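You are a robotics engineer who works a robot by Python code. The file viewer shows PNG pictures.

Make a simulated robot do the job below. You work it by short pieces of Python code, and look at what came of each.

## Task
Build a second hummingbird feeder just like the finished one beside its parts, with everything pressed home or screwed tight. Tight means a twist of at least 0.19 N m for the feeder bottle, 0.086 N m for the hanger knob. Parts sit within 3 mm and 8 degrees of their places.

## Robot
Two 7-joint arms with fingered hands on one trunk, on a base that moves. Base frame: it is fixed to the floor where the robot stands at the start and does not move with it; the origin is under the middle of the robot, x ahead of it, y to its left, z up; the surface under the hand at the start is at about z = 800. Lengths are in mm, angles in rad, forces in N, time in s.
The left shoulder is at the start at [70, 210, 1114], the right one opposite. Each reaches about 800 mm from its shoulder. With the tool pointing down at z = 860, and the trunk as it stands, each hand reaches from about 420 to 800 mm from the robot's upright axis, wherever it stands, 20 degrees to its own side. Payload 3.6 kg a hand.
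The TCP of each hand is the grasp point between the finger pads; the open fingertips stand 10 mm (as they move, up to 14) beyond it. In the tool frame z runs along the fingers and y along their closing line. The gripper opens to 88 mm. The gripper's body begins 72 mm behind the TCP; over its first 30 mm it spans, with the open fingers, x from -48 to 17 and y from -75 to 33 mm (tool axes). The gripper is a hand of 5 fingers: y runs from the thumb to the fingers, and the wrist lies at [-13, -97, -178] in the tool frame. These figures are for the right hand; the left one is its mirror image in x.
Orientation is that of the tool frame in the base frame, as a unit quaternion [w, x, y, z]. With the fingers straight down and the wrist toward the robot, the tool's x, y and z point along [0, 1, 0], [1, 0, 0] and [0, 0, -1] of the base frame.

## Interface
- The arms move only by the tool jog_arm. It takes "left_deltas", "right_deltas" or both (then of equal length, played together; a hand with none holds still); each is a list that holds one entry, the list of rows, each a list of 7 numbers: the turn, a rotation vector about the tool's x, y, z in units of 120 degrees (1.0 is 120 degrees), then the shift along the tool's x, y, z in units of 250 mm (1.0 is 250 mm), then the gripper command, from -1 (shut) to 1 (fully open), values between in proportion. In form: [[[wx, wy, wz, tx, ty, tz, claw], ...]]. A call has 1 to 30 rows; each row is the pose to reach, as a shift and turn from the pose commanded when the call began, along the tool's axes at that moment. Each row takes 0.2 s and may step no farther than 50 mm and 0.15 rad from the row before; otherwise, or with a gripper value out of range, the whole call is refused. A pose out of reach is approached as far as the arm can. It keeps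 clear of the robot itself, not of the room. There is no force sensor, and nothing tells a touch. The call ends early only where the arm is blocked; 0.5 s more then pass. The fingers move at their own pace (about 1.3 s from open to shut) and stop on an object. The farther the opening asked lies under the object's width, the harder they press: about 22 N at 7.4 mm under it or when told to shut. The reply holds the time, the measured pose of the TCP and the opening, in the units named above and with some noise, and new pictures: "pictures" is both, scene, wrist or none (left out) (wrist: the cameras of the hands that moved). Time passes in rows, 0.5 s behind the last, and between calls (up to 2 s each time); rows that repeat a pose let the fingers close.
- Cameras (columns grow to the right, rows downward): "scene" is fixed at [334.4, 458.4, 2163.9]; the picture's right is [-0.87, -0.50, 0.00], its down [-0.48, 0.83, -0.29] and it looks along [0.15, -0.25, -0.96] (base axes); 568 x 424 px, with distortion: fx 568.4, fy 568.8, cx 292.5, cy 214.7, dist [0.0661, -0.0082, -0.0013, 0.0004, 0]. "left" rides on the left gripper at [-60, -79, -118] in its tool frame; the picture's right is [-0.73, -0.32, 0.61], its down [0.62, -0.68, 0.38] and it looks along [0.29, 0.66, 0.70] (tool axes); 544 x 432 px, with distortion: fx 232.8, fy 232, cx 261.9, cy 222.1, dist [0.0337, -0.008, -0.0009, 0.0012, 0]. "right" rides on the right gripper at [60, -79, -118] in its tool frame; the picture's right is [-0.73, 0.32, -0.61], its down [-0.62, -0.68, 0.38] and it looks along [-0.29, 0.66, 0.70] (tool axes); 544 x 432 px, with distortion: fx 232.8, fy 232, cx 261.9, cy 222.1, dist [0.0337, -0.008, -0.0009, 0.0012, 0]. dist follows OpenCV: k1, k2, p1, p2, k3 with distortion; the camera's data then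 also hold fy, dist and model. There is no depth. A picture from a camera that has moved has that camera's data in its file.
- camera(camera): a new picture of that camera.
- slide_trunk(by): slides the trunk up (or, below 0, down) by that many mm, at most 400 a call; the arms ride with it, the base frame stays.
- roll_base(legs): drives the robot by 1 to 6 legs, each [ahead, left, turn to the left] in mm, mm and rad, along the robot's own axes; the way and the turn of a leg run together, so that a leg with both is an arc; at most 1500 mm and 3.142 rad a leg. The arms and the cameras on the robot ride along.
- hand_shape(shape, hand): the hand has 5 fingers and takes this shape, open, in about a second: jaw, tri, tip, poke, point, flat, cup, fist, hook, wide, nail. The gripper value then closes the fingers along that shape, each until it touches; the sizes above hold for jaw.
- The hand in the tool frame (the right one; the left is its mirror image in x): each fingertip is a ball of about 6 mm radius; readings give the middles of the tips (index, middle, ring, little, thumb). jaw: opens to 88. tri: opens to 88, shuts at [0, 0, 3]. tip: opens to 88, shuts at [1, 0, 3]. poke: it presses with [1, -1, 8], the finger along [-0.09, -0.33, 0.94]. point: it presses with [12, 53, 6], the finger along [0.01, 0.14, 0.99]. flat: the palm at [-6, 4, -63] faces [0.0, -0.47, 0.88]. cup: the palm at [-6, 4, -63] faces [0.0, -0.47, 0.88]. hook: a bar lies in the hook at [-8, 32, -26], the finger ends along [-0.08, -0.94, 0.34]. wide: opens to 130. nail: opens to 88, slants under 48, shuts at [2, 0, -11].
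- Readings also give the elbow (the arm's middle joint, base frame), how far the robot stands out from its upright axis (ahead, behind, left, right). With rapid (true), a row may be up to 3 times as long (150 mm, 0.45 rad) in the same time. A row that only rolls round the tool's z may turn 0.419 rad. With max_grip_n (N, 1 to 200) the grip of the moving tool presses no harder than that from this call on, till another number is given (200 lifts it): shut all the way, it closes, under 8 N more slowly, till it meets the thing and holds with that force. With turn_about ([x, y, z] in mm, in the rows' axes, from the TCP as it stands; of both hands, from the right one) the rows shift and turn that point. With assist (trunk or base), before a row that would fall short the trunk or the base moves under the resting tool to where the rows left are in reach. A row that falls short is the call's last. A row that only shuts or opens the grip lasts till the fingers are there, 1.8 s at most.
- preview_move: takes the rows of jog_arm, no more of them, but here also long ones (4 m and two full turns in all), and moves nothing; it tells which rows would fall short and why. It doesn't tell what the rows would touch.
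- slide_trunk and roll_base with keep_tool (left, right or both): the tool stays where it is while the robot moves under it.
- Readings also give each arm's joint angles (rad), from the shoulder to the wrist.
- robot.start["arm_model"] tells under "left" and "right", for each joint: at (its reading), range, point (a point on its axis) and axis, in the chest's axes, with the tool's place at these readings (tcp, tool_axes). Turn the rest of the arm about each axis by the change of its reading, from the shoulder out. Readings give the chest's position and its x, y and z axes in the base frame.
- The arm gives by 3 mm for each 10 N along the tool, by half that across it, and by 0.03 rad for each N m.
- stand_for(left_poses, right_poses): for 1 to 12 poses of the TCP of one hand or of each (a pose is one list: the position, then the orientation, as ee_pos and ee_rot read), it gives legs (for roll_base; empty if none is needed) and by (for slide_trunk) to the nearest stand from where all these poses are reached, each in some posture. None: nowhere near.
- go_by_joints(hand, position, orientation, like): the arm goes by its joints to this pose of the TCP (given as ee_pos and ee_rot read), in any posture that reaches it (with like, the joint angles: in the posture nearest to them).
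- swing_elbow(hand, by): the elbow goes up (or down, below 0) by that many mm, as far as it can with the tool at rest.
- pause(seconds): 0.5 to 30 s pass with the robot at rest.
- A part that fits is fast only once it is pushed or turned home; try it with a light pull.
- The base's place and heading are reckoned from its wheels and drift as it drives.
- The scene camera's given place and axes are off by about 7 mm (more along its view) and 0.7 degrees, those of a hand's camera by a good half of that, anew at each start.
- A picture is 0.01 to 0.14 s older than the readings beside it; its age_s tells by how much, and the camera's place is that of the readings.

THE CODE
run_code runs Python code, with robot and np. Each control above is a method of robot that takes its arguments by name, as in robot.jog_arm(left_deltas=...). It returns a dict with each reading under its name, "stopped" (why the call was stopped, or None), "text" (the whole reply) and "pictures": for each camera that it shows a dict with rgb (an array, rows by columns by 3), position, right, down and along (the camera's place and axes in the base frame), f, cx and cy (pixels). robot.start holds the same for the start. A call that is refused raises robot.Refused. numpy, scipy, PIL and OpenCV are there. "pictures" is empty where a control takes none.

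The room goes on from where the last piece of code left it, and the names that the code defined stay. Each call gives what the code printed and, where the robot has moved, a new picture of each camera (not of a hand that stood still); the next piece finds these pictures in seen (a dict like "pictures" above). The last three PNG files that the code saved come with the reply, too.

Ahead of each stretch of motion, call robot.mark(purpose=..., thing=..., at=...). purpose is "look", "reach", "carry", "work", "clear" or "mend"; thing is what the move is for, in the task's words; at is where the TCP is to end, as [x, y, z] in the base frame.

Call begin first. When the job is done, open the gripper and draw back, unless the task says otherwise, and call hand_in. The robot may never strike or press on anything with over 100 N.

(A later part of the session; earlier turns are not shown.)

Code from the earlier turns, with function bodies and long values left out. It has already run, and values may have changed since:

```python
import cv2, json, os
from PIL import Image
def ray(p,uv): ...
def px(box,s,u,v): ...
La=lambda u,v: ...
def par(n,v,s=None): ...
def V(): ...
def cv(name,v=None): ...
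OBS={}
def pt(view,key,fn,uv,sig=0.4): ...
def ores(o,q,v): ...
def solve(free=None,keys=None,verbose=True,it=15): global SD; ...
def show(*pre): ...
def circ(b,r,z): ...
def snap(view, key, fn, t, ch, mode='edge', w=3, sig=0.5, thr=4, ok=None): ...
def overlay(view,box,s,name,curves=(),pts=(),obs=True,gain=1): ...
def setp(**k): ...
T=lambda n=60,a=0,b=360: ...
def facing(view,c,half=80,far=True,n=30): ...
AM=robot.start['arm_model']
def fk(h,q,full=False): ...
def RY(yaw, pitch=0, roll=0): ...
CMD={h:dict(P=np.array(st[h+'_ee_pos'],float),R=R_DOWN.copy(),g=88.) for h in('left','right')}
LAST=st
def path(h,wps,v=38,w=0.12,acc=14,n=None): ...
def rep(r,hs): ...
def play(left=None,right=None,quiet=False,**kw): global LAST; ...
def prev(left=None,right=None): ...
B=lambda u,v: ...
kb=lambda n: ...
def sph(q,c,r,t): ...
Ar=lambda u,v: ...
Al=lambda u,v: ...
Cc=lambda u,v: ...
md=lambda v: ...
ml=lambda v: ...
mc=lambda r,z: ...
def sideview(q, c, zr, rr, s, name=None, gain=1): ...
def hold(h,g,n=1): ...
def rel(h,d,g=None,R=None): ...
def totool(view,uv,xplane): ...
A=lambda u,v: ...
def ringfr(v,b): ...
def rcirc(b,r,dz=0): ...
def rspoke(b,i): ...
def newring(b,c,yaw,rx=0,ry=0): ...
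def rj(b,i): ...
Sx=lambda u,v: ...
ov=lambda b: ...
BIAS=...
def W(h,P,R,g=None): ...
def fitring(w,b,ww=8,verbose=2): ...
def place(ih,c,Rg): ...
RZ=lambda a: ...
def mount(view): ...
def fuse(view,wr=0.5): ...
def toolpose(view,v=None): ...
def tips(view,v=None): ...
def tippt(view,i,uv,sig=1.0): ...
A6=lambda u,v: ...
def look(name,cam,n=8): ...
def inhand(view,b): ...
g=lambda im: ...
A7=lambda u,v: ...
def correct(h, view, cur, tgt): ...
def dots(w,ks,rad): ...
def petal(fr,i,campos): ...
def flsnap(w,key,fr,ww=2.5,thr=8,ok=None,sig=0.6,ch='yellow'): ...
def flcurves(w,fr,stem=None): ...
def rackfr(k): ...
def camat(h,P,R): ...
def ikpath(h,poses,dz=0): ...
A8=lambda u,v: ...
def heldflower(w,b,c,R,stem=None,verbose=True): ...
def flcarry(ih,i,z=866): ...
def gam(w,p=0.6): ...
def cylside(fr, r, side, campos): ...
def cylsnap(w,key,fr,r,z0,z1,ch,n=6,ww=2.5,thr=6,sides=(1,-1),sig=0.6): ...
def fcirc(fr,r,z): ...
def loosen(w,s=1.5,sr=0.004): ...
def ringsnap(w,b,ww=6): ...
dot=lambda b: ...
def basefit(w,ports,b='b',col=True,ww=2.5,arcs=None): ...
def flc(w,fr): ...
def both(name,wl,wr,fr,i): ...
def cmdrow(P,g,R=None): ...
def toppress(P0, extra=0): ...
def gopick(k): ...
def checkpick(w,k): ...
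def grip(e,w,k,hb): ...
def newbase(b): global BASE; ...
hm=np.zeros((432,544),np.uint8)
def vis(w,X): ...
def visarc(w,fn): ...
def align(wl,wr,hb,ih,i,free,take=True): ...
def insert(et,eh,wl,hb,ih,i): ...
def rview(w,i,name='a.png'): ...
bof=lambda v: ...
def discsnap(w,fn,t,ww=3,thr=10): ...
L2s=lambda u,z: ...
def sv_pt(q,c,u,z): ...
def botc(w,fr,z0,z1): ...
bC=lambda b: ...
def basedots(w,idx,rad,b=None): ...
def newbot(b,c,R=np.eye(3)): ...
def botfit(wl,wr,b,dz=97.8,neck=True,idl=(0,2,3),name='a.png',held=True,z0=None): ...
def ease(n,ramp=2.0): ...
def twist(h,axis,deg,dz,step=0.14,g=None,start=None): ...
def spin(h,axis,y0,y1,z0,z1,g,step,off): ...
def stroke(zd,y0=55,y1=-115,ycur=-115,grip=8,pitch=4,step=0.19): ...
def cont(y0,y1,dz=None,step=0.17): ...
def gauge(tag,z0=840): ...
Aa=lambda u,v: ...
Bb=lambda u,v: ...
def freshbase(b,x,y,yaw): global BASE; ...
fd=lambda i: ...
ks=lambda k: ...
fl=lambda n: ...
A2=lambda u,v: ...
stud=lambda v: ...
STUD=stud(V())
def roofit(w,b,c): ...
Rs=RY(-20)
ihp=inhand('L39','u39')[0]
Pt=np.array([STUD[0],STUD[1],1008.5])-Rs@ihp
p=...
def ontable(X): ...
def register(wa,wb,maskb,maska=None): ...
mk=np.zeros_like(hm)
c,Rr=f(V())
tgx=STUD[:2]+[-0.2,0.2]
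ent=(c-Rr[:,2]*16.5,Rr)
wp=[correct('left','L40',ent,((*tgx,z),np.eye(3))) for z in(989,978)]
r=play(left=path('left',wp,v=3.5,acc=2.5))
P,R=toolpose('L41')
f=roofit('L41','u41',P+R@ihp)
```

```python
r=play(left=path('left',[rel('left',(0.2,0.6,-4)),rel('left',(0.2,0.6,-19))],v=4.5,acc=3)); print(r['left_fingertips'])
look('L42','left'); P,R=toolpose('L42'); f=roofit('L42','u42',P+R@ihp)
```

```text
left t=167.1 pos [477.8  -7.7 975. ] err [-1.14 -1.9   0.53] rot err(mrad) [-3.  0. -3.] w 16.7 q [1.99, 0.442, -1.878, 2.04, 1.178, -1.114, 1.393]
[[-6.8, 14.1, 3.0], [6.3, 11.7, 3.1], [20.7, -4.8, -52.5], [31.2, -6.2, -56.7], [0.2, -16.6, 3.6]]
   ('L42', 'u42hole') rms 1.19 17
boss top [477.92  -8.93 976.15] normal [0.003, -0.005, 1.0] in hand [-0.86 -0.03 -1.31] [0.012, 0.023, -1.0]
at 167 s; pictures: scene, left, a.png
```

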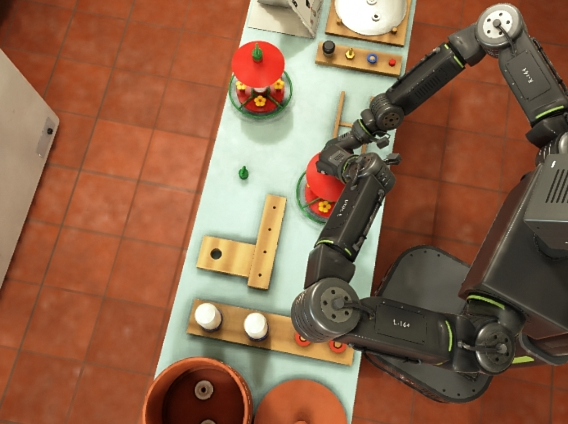

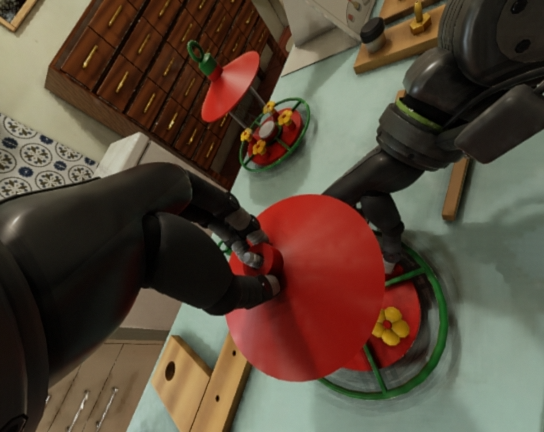

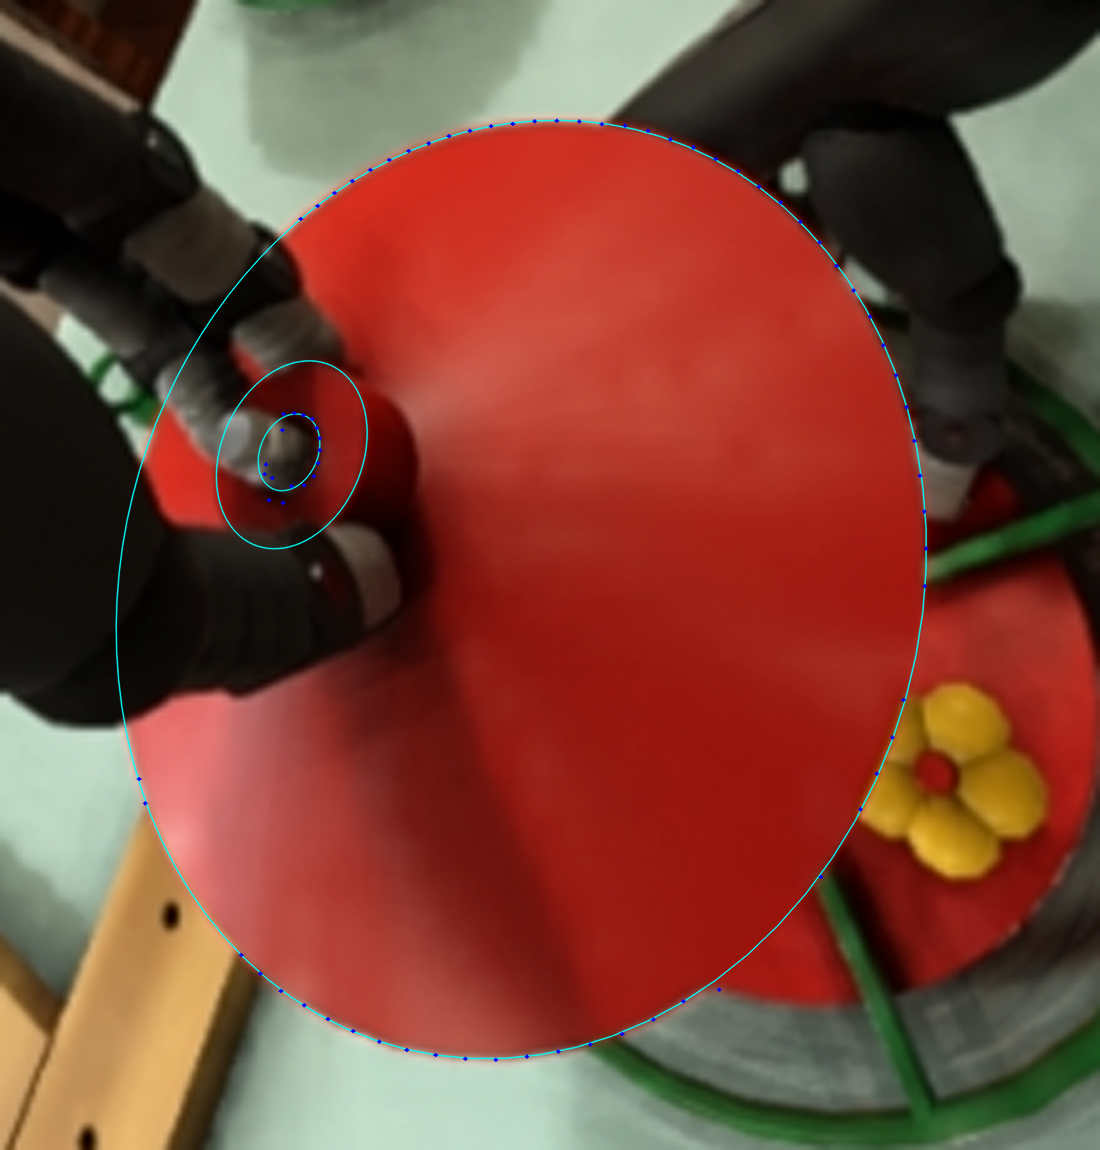

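```python
robot.mark(purpose='work',thing='roof: press home',at=[477.8,-8,974])
r=play(left=[rel('left',(0,0,-d)) for d in(1.5,3)]); print(r['left_fingertips'])
look('L43','left'); P,R=toolpose('L43'); f=roofit('L43','u43',P+R@ihp)
# knob from earlier views
par('n_x',700);par('n_y',57);par('n_lz',830);par('n_yaw',np.radians(-55))
nl=lambda v:[v['n_x'],v['n_y'],v['n_lz']]
pt('R1','nloop',nl,px((0,0),5,882,176),.5); pt('L0','nloop',nl,La(858,162),.5); pt('R25','nloop',nl,px((60,100),4,997,177),.5); pt('L37','nloop',nl,A2(182,250),.5)
solve(free=lambda n:n.startswith('n_'),keys=lambda k:k[1]=='nloop'); show('n_'); v=V()
ims=[sideview(cv(w),(v['n_x'],v['n_y']),(792,850),24,9,None,1.4) for w in('R25','L1','L10')]+[sideview(cv(w),(v['m_x'],v['m_y']),(968,1026),24,9,None,1.4) for w in('R1','R6','L36')]
Image.fromarray(np.vstack([np.hstack(ims[:3]),np.hstack(ims[3:])])).save('b.png')
```

```text
left t=168.1 pos [477.1  -7.8 974. ] err [-1.84 -2.    2.53] rot err(mrad) [-3. -3. -3.] w 18.4 q [1.986, 0.442, -1.88, 2.042, 1.169, -1.114, 1.4]
[[-7.7, 13.9, 4.0], [6.3, 11.7, 3.1], [20.3, -3.5, -54.0], [31.6, -4.4, -59.6], [-0.2, -17.5, 1.5]]
   ('L43', 'u43hole') rms 1.28 16
boss top [476.96  -8.87 975.14] normal [-0.002, -0.009, 1.0] in hand [-0.77 -0.44 -2.04] [0.008, 0.023, -1.0]
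   ('L37', 'nloop') rms 0.78 [-1.1   0.06]
n_x=692.8(0.7); n_y=55.1(0.5); n_lz=830.2(0.5); n_yaw=-0.9599(0.0000)
at 168 s; pictures: scene, a.png, b.png
```

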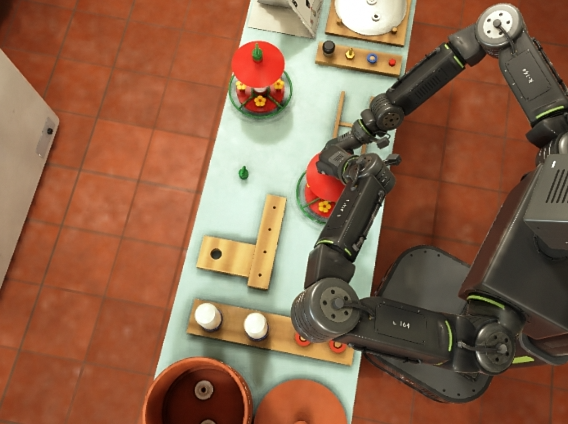

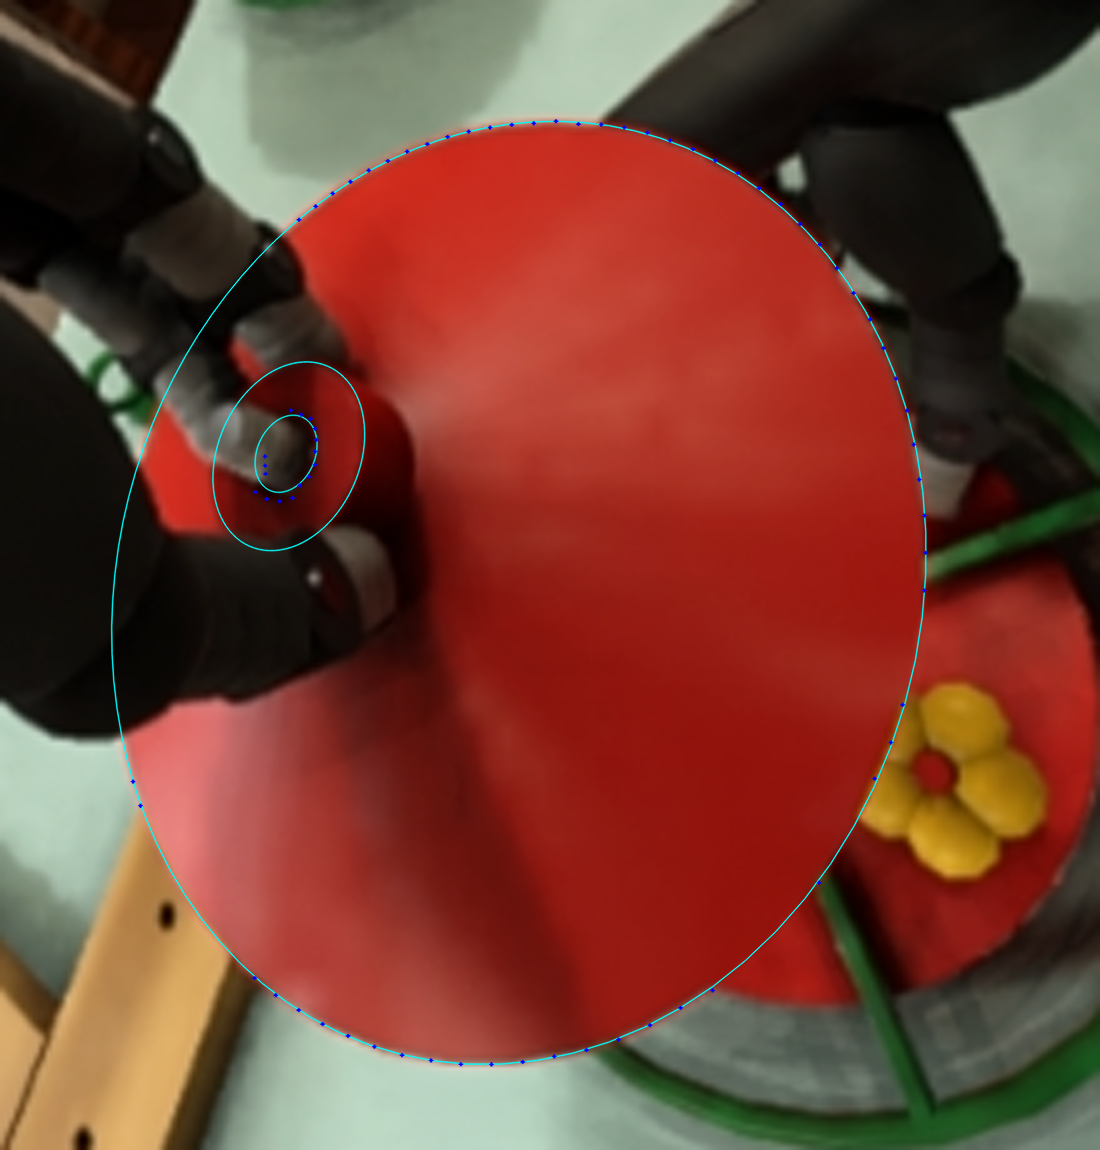

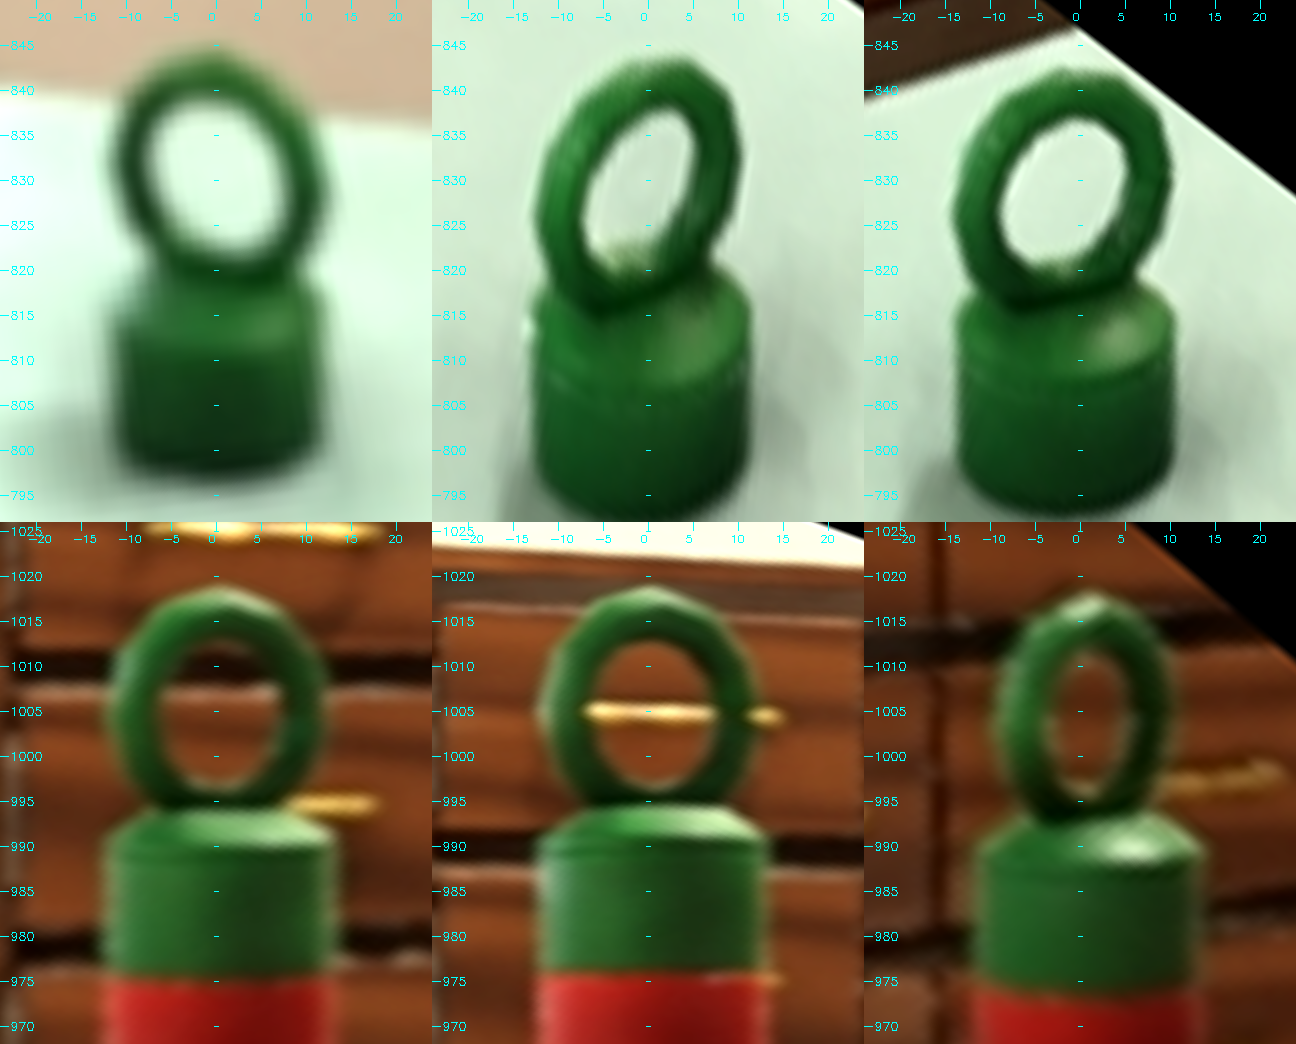

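```python
par('d_loopR',11,0.5)
def loopfn(fr,h):
    def fn(v,t):
        c,R=fr(v); t=np.asarray(t,float); return c+np.c_[np.zeros(len(t)),v['d_loopR']*np.cos(t),(v[h] if isinstance(h,str) else h)+v['d_loopR']*np.sin(t)]@R.T
    return fn
setp(n_yaw=np.radians(5)); nfr=lambda v:(np.array([v['n_x'],v['n_y'],v['n_lz']]),RZ(v['n_yaw']))
for it in range(3):
    for w in('R25','L1','L10','R1','L0','R7','L37'): snap(w,'nloopc',loopfn(nfr,0),T(24,-25,205),'nR','ridge',4 if w in('L1','L10') else 3,thr=3)
    solve(free=lambda n:n.startswith(('n_','d_loopR')),keys=lambda k:k[1].startswith('nloop'),verbose=False)
show('n_','d_loopR'); v=V(); print(np.degrees(v['n_yaw']))
Pn=np.array([v['n_x'],v['n_y'],812.3]); Rn=RY(-2)
robot.mark(purpose='clear',thing='roof',at=[478,-8,1010])
P0=CMD['left']['P']; a=[cmdrow(P0+[0,0,2.5],15),cmdrow(P0+[0,0,2.5],40)]
sv=CMD['left']; CMD['left']=dict(P=a[-1][0],R=sv['R'],g=40)
b=path('left',[(P0+[0,0,22],None),(P0+[14,4,40],RY(-19)),W('left',(585,25,1005),RY(-11)),W('left',Pn+[-16,-4,105],RY(-4)),W('left',Pn+[0,0,50],Rn),W('left',Pn+[0,0,22],Rn,42)],v=36,acc=12); CMD['left']=sv
print([P.round(0).tolist() for P,_,_ in b]); print(ikpath('left',b)[::3])
qq=ikpath('left',b)[-1][:7]; print(fk('left',qq,True)[2])
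```

```text
n_x=693.7(0.1); n_y=55.8(0.1); n_lz=829.0(0.1); n_yaw=0.1060(0.0130); d_loopR=10.5(0.1)
6.074496567693615
[[479.0, -6.0, 980.0], [480.0, -6.0, 997.0], [501.0, 1.0, 1011.0], [536.0, 11.0, 1010.0], [572.0, 22.0, 1007.0], [603.0, 31.0, 1000.0], [633.0, 39.0, 979.0], [659.0, 47.0, 951.0], [678.0, 52.0, 920.0], [691.0, 56.0, 887.0], [695.0, 57.0, 858.0], [695.0, 57.0, 840.0], [695.0, 57.0, 834.0]]
[[ 1.99  0.45 -1.88  2.03  1.19 -1.12  1.38  0.  ]
 [ 2.    0.45 -1.85  1.81  1.32 -1.11  1.21  0.  ]
 [ 1.87  0.36 -1.89  1.42  1.33 -1.03  1.05  0.  ]
 [ 1.67  0.23 -1.94  1.07  1.28 -0.88  1.    0.  ]
 [ 1.57  0.19 -1.98  0.98  1.22 -0.81  1.03  0.  ]]
[[  70.5   142.3  1114.15]
 [  70.5   210.2  1114.12]
 [ 160.95  227.44 1113.86]
 [ 376.89  241.24 1101.56]
 [ 462.13  200.34 1077.15]
 [ 598.77   72.73 1011.83]
 [ 631.9    71.62  967.91]]
at 168 s; pictures: none, as the robot has not moved
```

```python
Pn[2]=813.3
sv=CMD['left']; CMD['left']=dict(P=a[-1][0],R=sv['R'],g=40)
b=path('left',[(P0+[0,0,22],None),(P0+[14,4,40],RY(-19)),W('left',(585,25,1005),RY(-11)),W('left',Pn+[-16,-4,110],RY(-4)),W('left',Pn+[0,0,52],Rn),W('left',Pn,Rn,42)],v=36,acc=9); CMD['left']=sv
play(left=a+b[:2],quiet=True)
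robot.mark(purpose='reach',thing='hanger knob',at=Pn.tolist())
r=play(left=b[2:]+b[-1:]); print(r['left_fingertips'])
look('L44','left'); look('S44','scene'); loosen('L44',1.5,0.003)
par('d_knobR',12.3,0.3)
kfr=lambda v:(np.array([v['n_x'],v['n_y'],v['n_lz']-28.3]),RZ(v['n_yaw']))
overlay('L44',(190,190,340,340),7,'a.png',[loopfn(kfr,28.3),fcirc(kfr,'d_knobR',0),fcirc(kfr,'d_knobR',14)]+[sph(cv('L44'),c,5.5,T(40)) for c in tips('L44')[[0,1,4]]],gain=1.4)
```

```text
left t=174.2 pos [693.   54.9 812.8] err [-2.35 -1.85 -0.3 ] rot err(mrad) [ 3.  4. -4.] w 41.4 q [1.539, 0.185, -1.976, 0.972, 1.196, -0.792, 1.045]
[[-7.0, 26.6, 3.3], [6.4, 25.6, 2.5], [20.5, -5.8, -47.2], [30.0, -7.5, -51.5], [-0.8, -27.1, 2.9]]
at 174 s; pictures: scene, left, a.png
```

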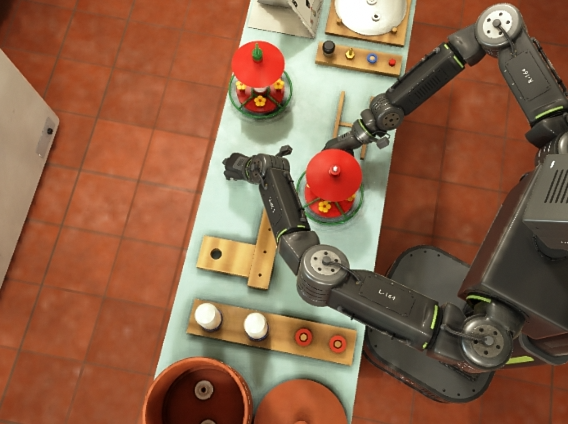

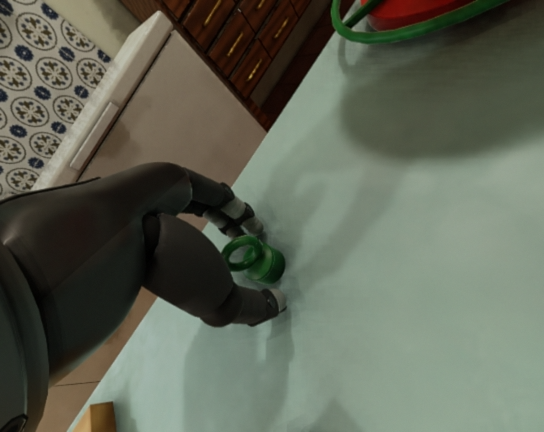

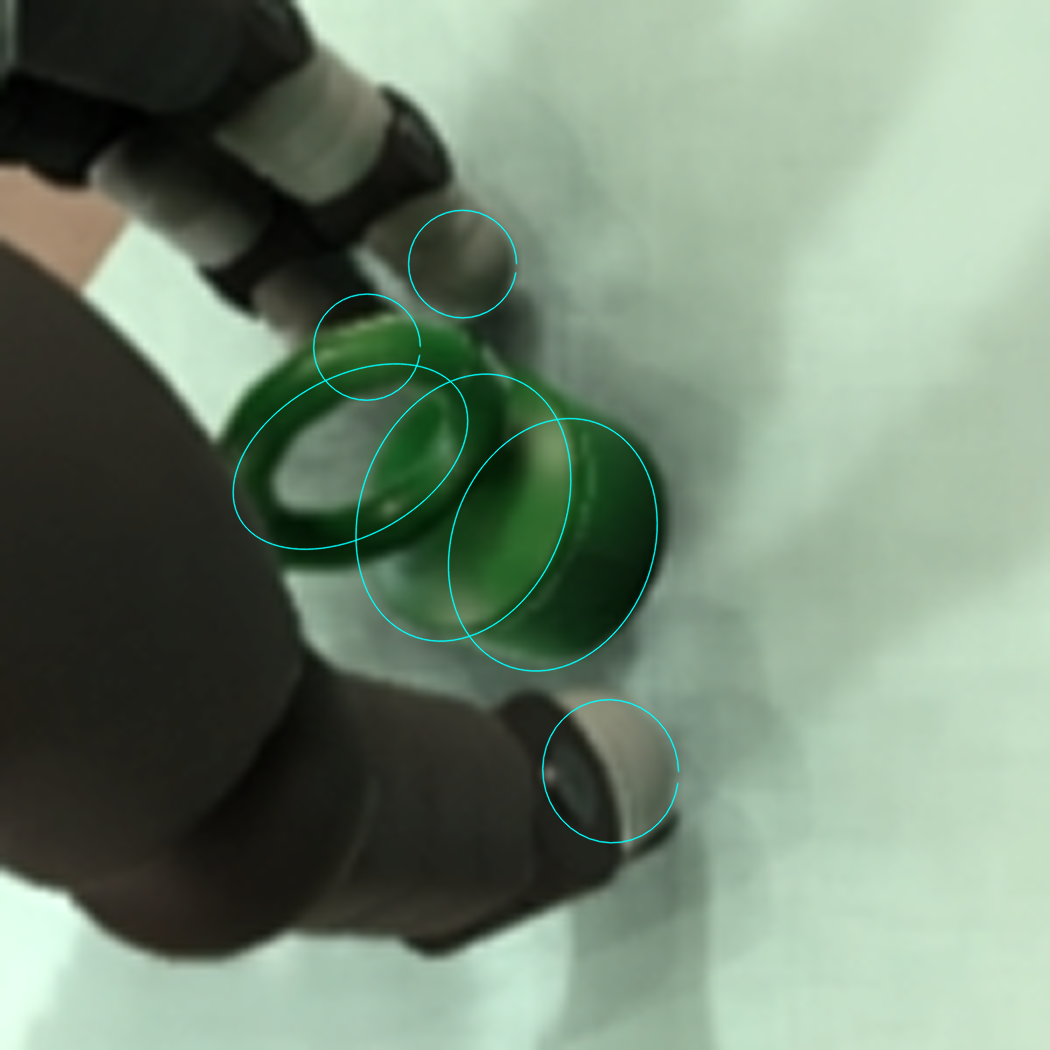

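```python
def knobsnap(w,key,f,ww=3,ch='ngreen',loop=True,bottom=True,sides=True):
    c=f(V())[0]; okf=lambda u:not hm2[int(u[1]),int(u[0])]
    n=[]
    if bottom: n.append(snap(w,key+'bot',fcirc(f,'d_knobR',0),facing(w,c,40,False,12)+np.radians(25),ch,'edge',ww,0.5,3))
    if sides: n+=cylsnap(w,key+'side',f,'d_knobR',1,8,'green',5,ww,3,sides=(1,))
    if loop: n.append(snap(w,key+'loop',loopfn(f,28.3),T(30,-10,200),'green','ridge',ww+3,0.8,1.5,okf))
    return n
hm2=np.zeros_like(hm); cv2.fillPoly(hm2,[np.array([(0,195),(165,155),(200,225),(226,255),(236,282),(290,300),(230,325),(160,305),(60,400),(40,431),(0,431)])],1)
for it in range(3):
    print(knobsnap('L44','kn',kfr,3.5,'nG')); solve(free=lambda n:n.startswith(('L44_nt','n_yaw')),keys=lambda k:k[0]=='L44',verbose=1.5 if it==2 else False)
show('L44_nt','n_yaw'); P,R=toolpose('L44'); d=Pn+R[:,1]*0.7+[0,0,-0.6]-P; print(d)
overlay('L44',(190,190,340,340),7,'a.png',[loopfn(kfr,28.3),fcirc(kfr,'d_knobR',0),fcirc(kfr,'d_knobR',14)],gain=1.4)
assert np.abs(d).max()<3
r=play(left=[rel('left',d,36)]+[rel('left',d,13)]*4,max_grip_n=8); print(r['left_fingertips'])
look('L45','left')
overlay('L45',(190,190,340,340),7,'b.png',[loopfn(kfr,28.3),fcirc(kfr,'d_knobR',0),fcirc(kfr,'d_knobR',14)],gain=1.4)
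```

```text
[12, 5, 15]
[12, 5, 18]
[12, 5, 18]
   ('L44', 'knloop') rms 1.30 18
n_yaw=0.1958(0.1); L44_ntx=0.7(0.6); L44_nty=1.4(0.3); L44_ntz=-0.8(0.8)
[-0.29 -0.67  0.64]
left t=176.6 pos [692.8  55.3 813.4] err [-2.26 -0.78 -0.34] rot err(mrad) [ 0.  1. -4.] w 17.5 q [1.541, 0.183, -1.974, 0.974, 1.194, -0.794, 1.049]
[[-6.6, 15.1, 4.4], [7.1, 14.1, 3.2], [20.4, -5.5, -51.6], [30.5, -5.6, -56.8], [0.4, -16.4, 2.0]]
at 177 s; pictures: scene, left, a.png, b.png
```

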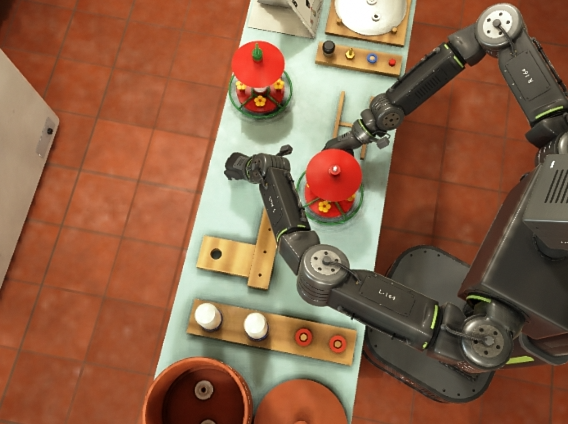

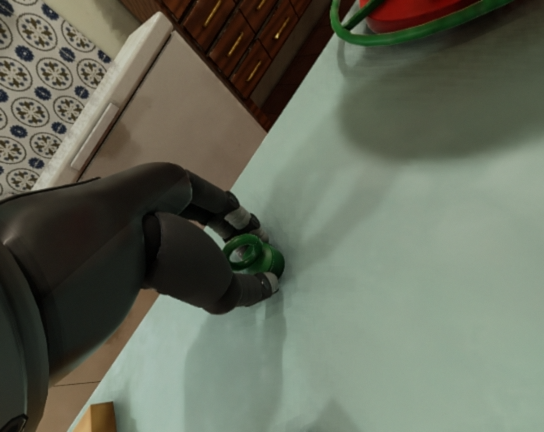

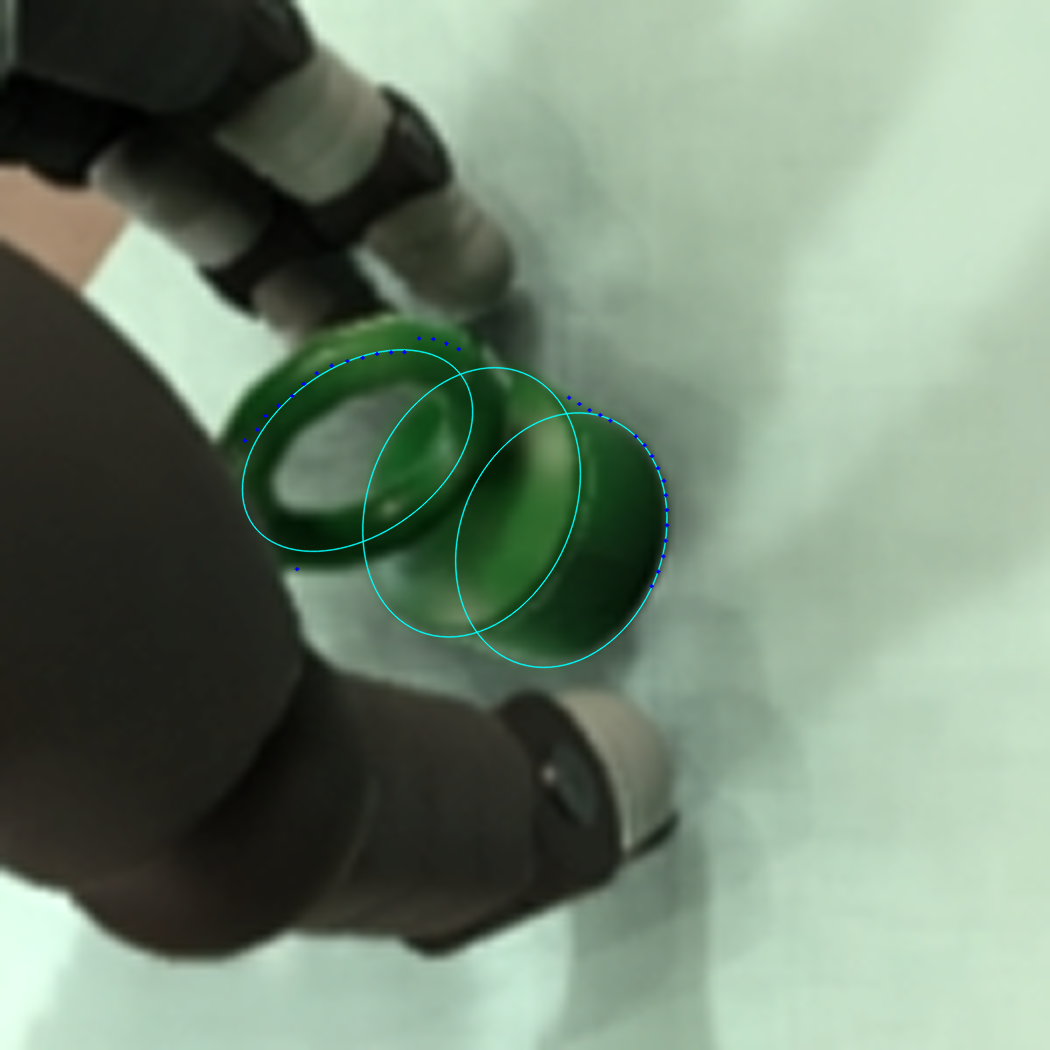

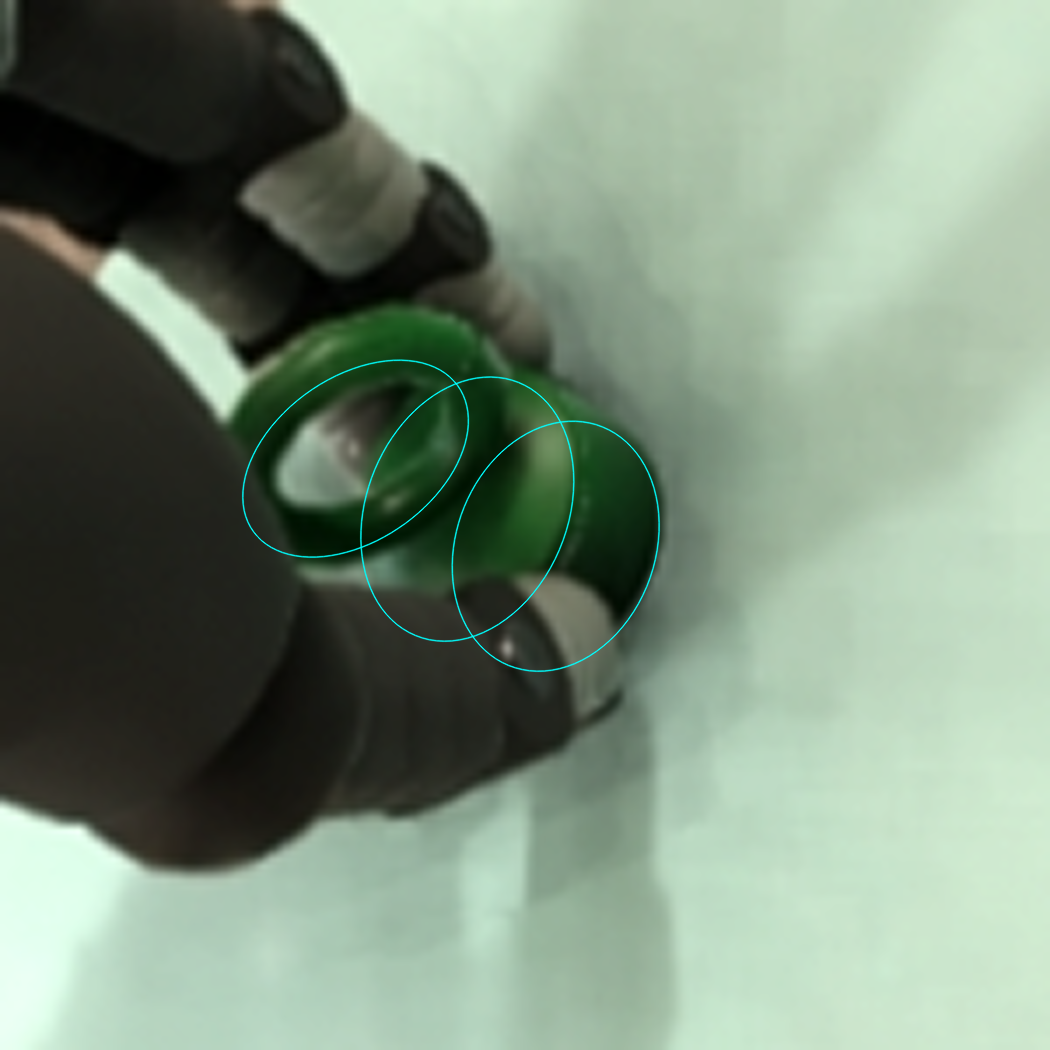

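```python
Image.fromarray(cv('L45')['rgb']).resize((1088,864),Image.BICUBIC).save('a.png')
p=robot.camera(camera='scene')['pictures']['scene']; Image.fromarray(p['rgb']).resize((1136,848),Image.BICUBIC).save('b.png')
print({k:round(x,2) for k,x in V().items() if k.startswith('d_') or k.startswith('n_') or k.startswith('m')})
```

```text
{'d_portR': np.float64(47.83), 'd_portz': np.float64(833.36), 'm_x': np.float64(777.11), 'm_y': np.float64(-166.73), 'm_yaw': np.float64(0.55), 'd_flz': np.float64(850.2), 'd_rimR': np.float64(63.84), 'd_rimz': np.float64(820.23), 'd_ringR': np.float64(81.73), 'd_hubRo': np.float64(25.86), 'd_hubRi': np.float64(20.13), 'd_colRo': np.float64(18.86), 'd_colRi': np.float64(13.67), 'd_colz': np.float64(836.15), 'd_pRo': np.float64(7.11), 'd_pRi': np.float64(3.75), 'd_roofR': np.float64(65.03), 'd_bossR': 12.2, 'd_holeR': np.float64(4.99), 'm_gz': np.float64(824.13), 'm_roofz': 935.0, 'm_discz': np.float64(838.35), 'm_loopz': np.float64(1005.93), 'd_prp': np.float64(8.22), 'd_pa': np.float64(6.95), 'd_pb': np.float64(6.82), 'd_pc': np.float64(2.53), 'd_dot': np.float64(2.93), 'd_bodyR': 7.2, 'd_sh': -13.6, 'mf_yaw': np.float64(0.24), 'd_stemR': 3.3, 'd_tip': np.float64(-23.88), 'd_discR': np.float64(17.75), 'd_botR': np.float64(26.7), 'd_topR': np.float64(12.13), 'd_neckR': np.float64(13.18), 'd_neckz': np.float64(-16.31), 'd_botH': np.float64(120.25), 'd_discRl': np.float64(17.81), 'd_discRr': np.float64(18.14), 'd_botRr': np.float64(28.0), 'd_studH': 145.5, 'n_x': np.float64(693.75), 'n_y': np.float64(55.75), 'n_lz': np.float64(828.97), 'n_yaw': np.float64(0.2), 'd_loopR': np.float64(10.54), 'd_knobR': 12.3}
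at 177 s; pictures: a.png, b.png
```

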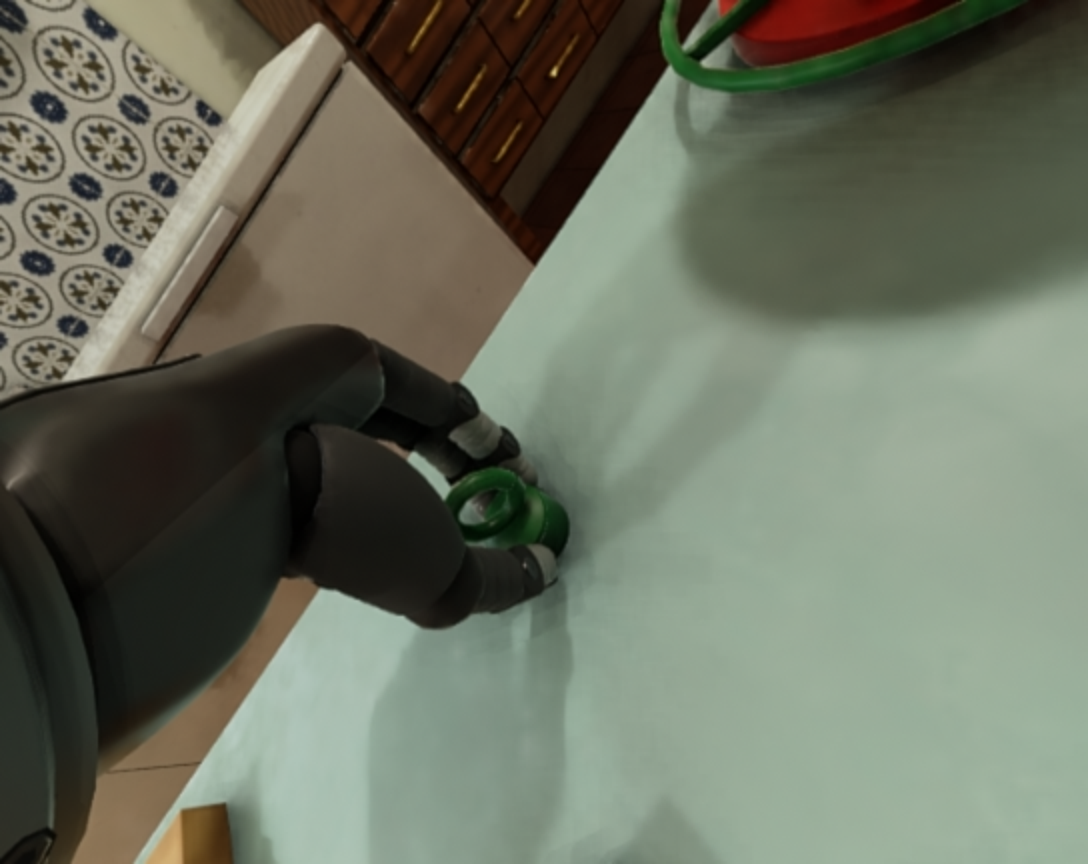

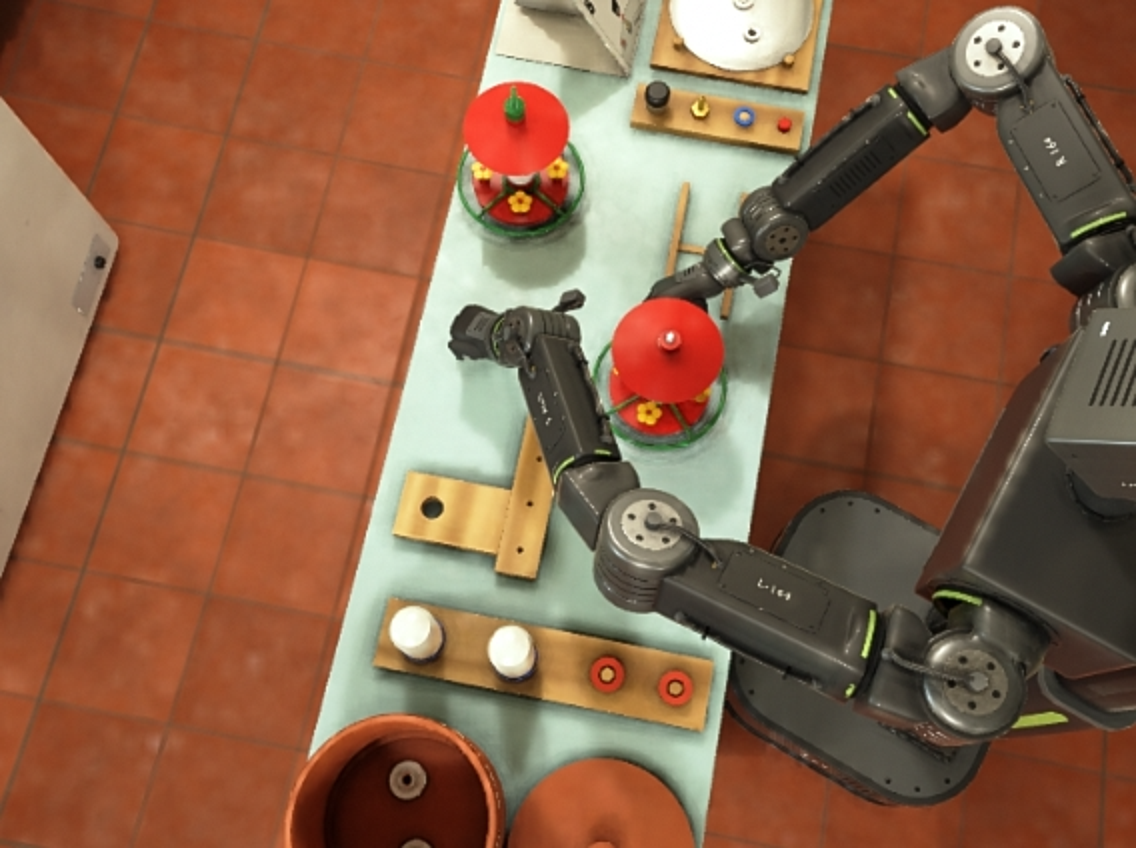

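```python
print(STUD, LAST['left_joint angles'], LAST['left_fingertips'])
c=CMD['left']; P0=c['P']
wps=[(P0+[0,0,25],c['R'],None),(np.array([688,54,900.]),RY(3),None),(np.array([650,44,980.]),RY(17),None),(np.array([580,22,1018.]),RY(34),None),W('left',[478.5,-7.5,1015],RY(55)),W('left',[478.2,-7.7,1005],RY(55))]
pp=path('left',wps,v=42,w=0.13)
print(len(pp)); prev(left=pp)
q=ikpath('left',pp+spin('left',STUD,55,-125,1000,992,13,0.2,0.7)); np.set_printoptions(suppress=True,precision=2,linewidth=150); print(q); print(np.array(AM['left']['range']).T)
```

```text
[477.75  -8.23 986.49] [1.541, 0.183, -1.974, 0.974, 1.194, -0.794, 1.049] [[-6.6, 15.1, 4.4], [7.1, 14.1, 3.2], [20.4, -5.5, -51.6], [30.5, -5.6, -56.8], [0.4, -16.4, 2.0]]
13
every row is in reach
left fingertips at the last pose, as now bent (base frame): [[492.0, 0.0, 1001.0], [480.0, 7.0, 1002.0], [458.0, -2.0, 1057.0], [450.0, 4.0, 1062.0], [469.0, -21.0, 1003.0]]
[[ 1.54  0.18 -1.97  0.95  1.2  -0.79  1.04  0.  ]
 [ 1.57  0.19 -1.95  0.99  1.21 -0.83  1.03  0.  ]
 [ 1.63  0.21 -1.93  1.04  1.22 -0.91  1.07  0.  ]
 [ 1.69  0.23 -1.88  1.1   1.21 -1.03  1.15  0.  ]
 [ 1.76  0.23 -1.84  1.18  1.2  -1.18  1.27  0.  ]
 [ 1.82  0.23 -1.82  1.26  1.22 -1.32  1.41  0.  ]
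 [ 1.93  0.2  -1.89  1.34  1.32 -1.4   1.59  0.  ]
 [ 2.09  0.13 -2.04  1.42  1.51 -1.4   1.78  0.  ]
 [ 2.21  0.05 -2.14  1.51  1.66 -1.4   1.98  0.  ]
 [ 2.32 -0.03 -2.19  1.6   1.82 -1.4   2.16  0.  ]
 [ 2.38 -0.09 -2.22  1.63  1.94 -1.4   2.26  0.  ]
 [ 2.4  -0.12 -2.24  1.62  1.99 -1.4   2.3   0.  ]
 [ 2.38 -0.13 -2.25  1.62  1.98 -1.39  2.31  0.  ]
 [ 2.38 -0.12 -2.25  1.65  1.96 -1.36  2.3   0.  ]
 [ 2.4  -0.09 -2.24  1.72  1.88 -1.29  2.23  0.  ]
 [ 2.41 -0.03 -2.23  1.81  1.77 -1.2   2.13  0.  ]
 [ 2.42  0.03 -2.23  1.88  1.67 -1.1   2.02  0.  ]
 [ 2.42  0.09 -2.24  1.94  1.58 -1.    1.9   0.  ]
 [ 2.41  0.16 -2.24  1.98  1.49 -0.9   1.76  0.  ]
 [ 2.39  0.23 -2.24  2.    1.44 -0.8   1.59  0.  ]
 [ 2.37  0.29 -2.25  2.01  1.44 -0.69  1.37  0.  ]
 [ 2.34  0.35 -2.24  1.99  1.5  -0.6   1.09  0.  ]
 [ 2.28  0.41 -2.2   1.96  1.64 -0.55  0.73  0.  ]
 [ 2.19  0.47 -2.13  1.91  1.83 -0.57  0.33  0.  ]
 [ 2.07  0.52 -2.    1.84  1.97 -0.67 -0.03  0.  ]
 [ 1.94  0.54 -1.86  1.77  2.06 -0.8  -0.32  0.  ]
 [ 1.86  0.52 -1.77  1.68  2.16 -0.93 -0.6   0.  ]
 [ 1.8   0.48 -1.71  1.58  2.23 -1.07 -0.83  0.  ]
 [ 1.77  0.43 -1.69  1.48  2.31 -1.2  -1.06  0.  ]
 [ 1.78  0.38 -1.7   1.41  2.37 -1.29 -1.22  0.  ]
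 [ 1.77  0.37 -1.7   1.38  2.37 -1.33 -1.26  0.  ]]
[[-1.15 -0.4  -2.57  0.03 -2.86 -1.41 -3.  ]
 [ 2.97  2.57  2.57  2.51  2.86  1.41  3.  ]]
at 177 s; pictures: scene
```

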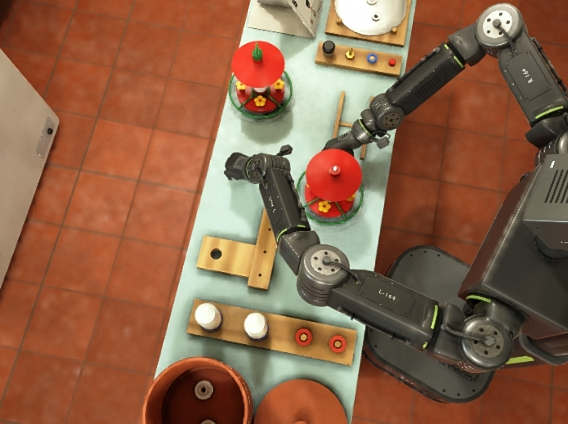

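```python
c=CMD['left']; P0=c['P']
Y0=42; ky=RY(Y0)[:,1]
tgt=np.array([STUD[0],STUD[1],1004.5])+ky*0.5
wps=[(P0+[0,0,25],c['R'],None),(np.array([688,54,900.]),RY(0),None),(np.array([650,44,980.]),RY(8),None),(np.array([580,22,1018.]),RY(22),None),W('left',tgt+[1.5,0.3,11],RY(Y0)),W('left',tgt,RY(Y0))]
pp=path('left',wps,v=40,w=0.12,acc=12)
robot.mark(purpose='carry',thing='hanger knob',at=tgt.round(0).tolist())
r=play(left=pp,max_grip_n=8); print(r['left_fingertips'], r['left_elbow'] if 'left_elbow' in r else '')
look('L46','left',8)
Image.fromarray(cv('L46')['rgb']).resize((1088,864),Image.BICUBIC).save('a.png')
overlay('L46',(200,190,360,350),6,'b.png',pts=[STUD,[STUD[0],STUD[1],975.7]],gain=1.3);
```

```text
left t=179.7 pos [ 477.4  -10.  1004.6] err [-2.32 -3.1   0.3 ] rot err(mrad) [4. 1. 0.] w 17.2 q [2.377, -0.042, -2.185, 1.731, 1.827, -1.344, 2.213]
[[-6.6, 15.1, 4.4], [7.1, 14.1, 3.2], [21.1, -4.6, -55.1], [32.1, -3.5, -60.3], [0.4, -16.4, 2.0]] [292.3, 173.6, 1320.6]
at 180 s; pictures: scene, left, a.png, b.png
```

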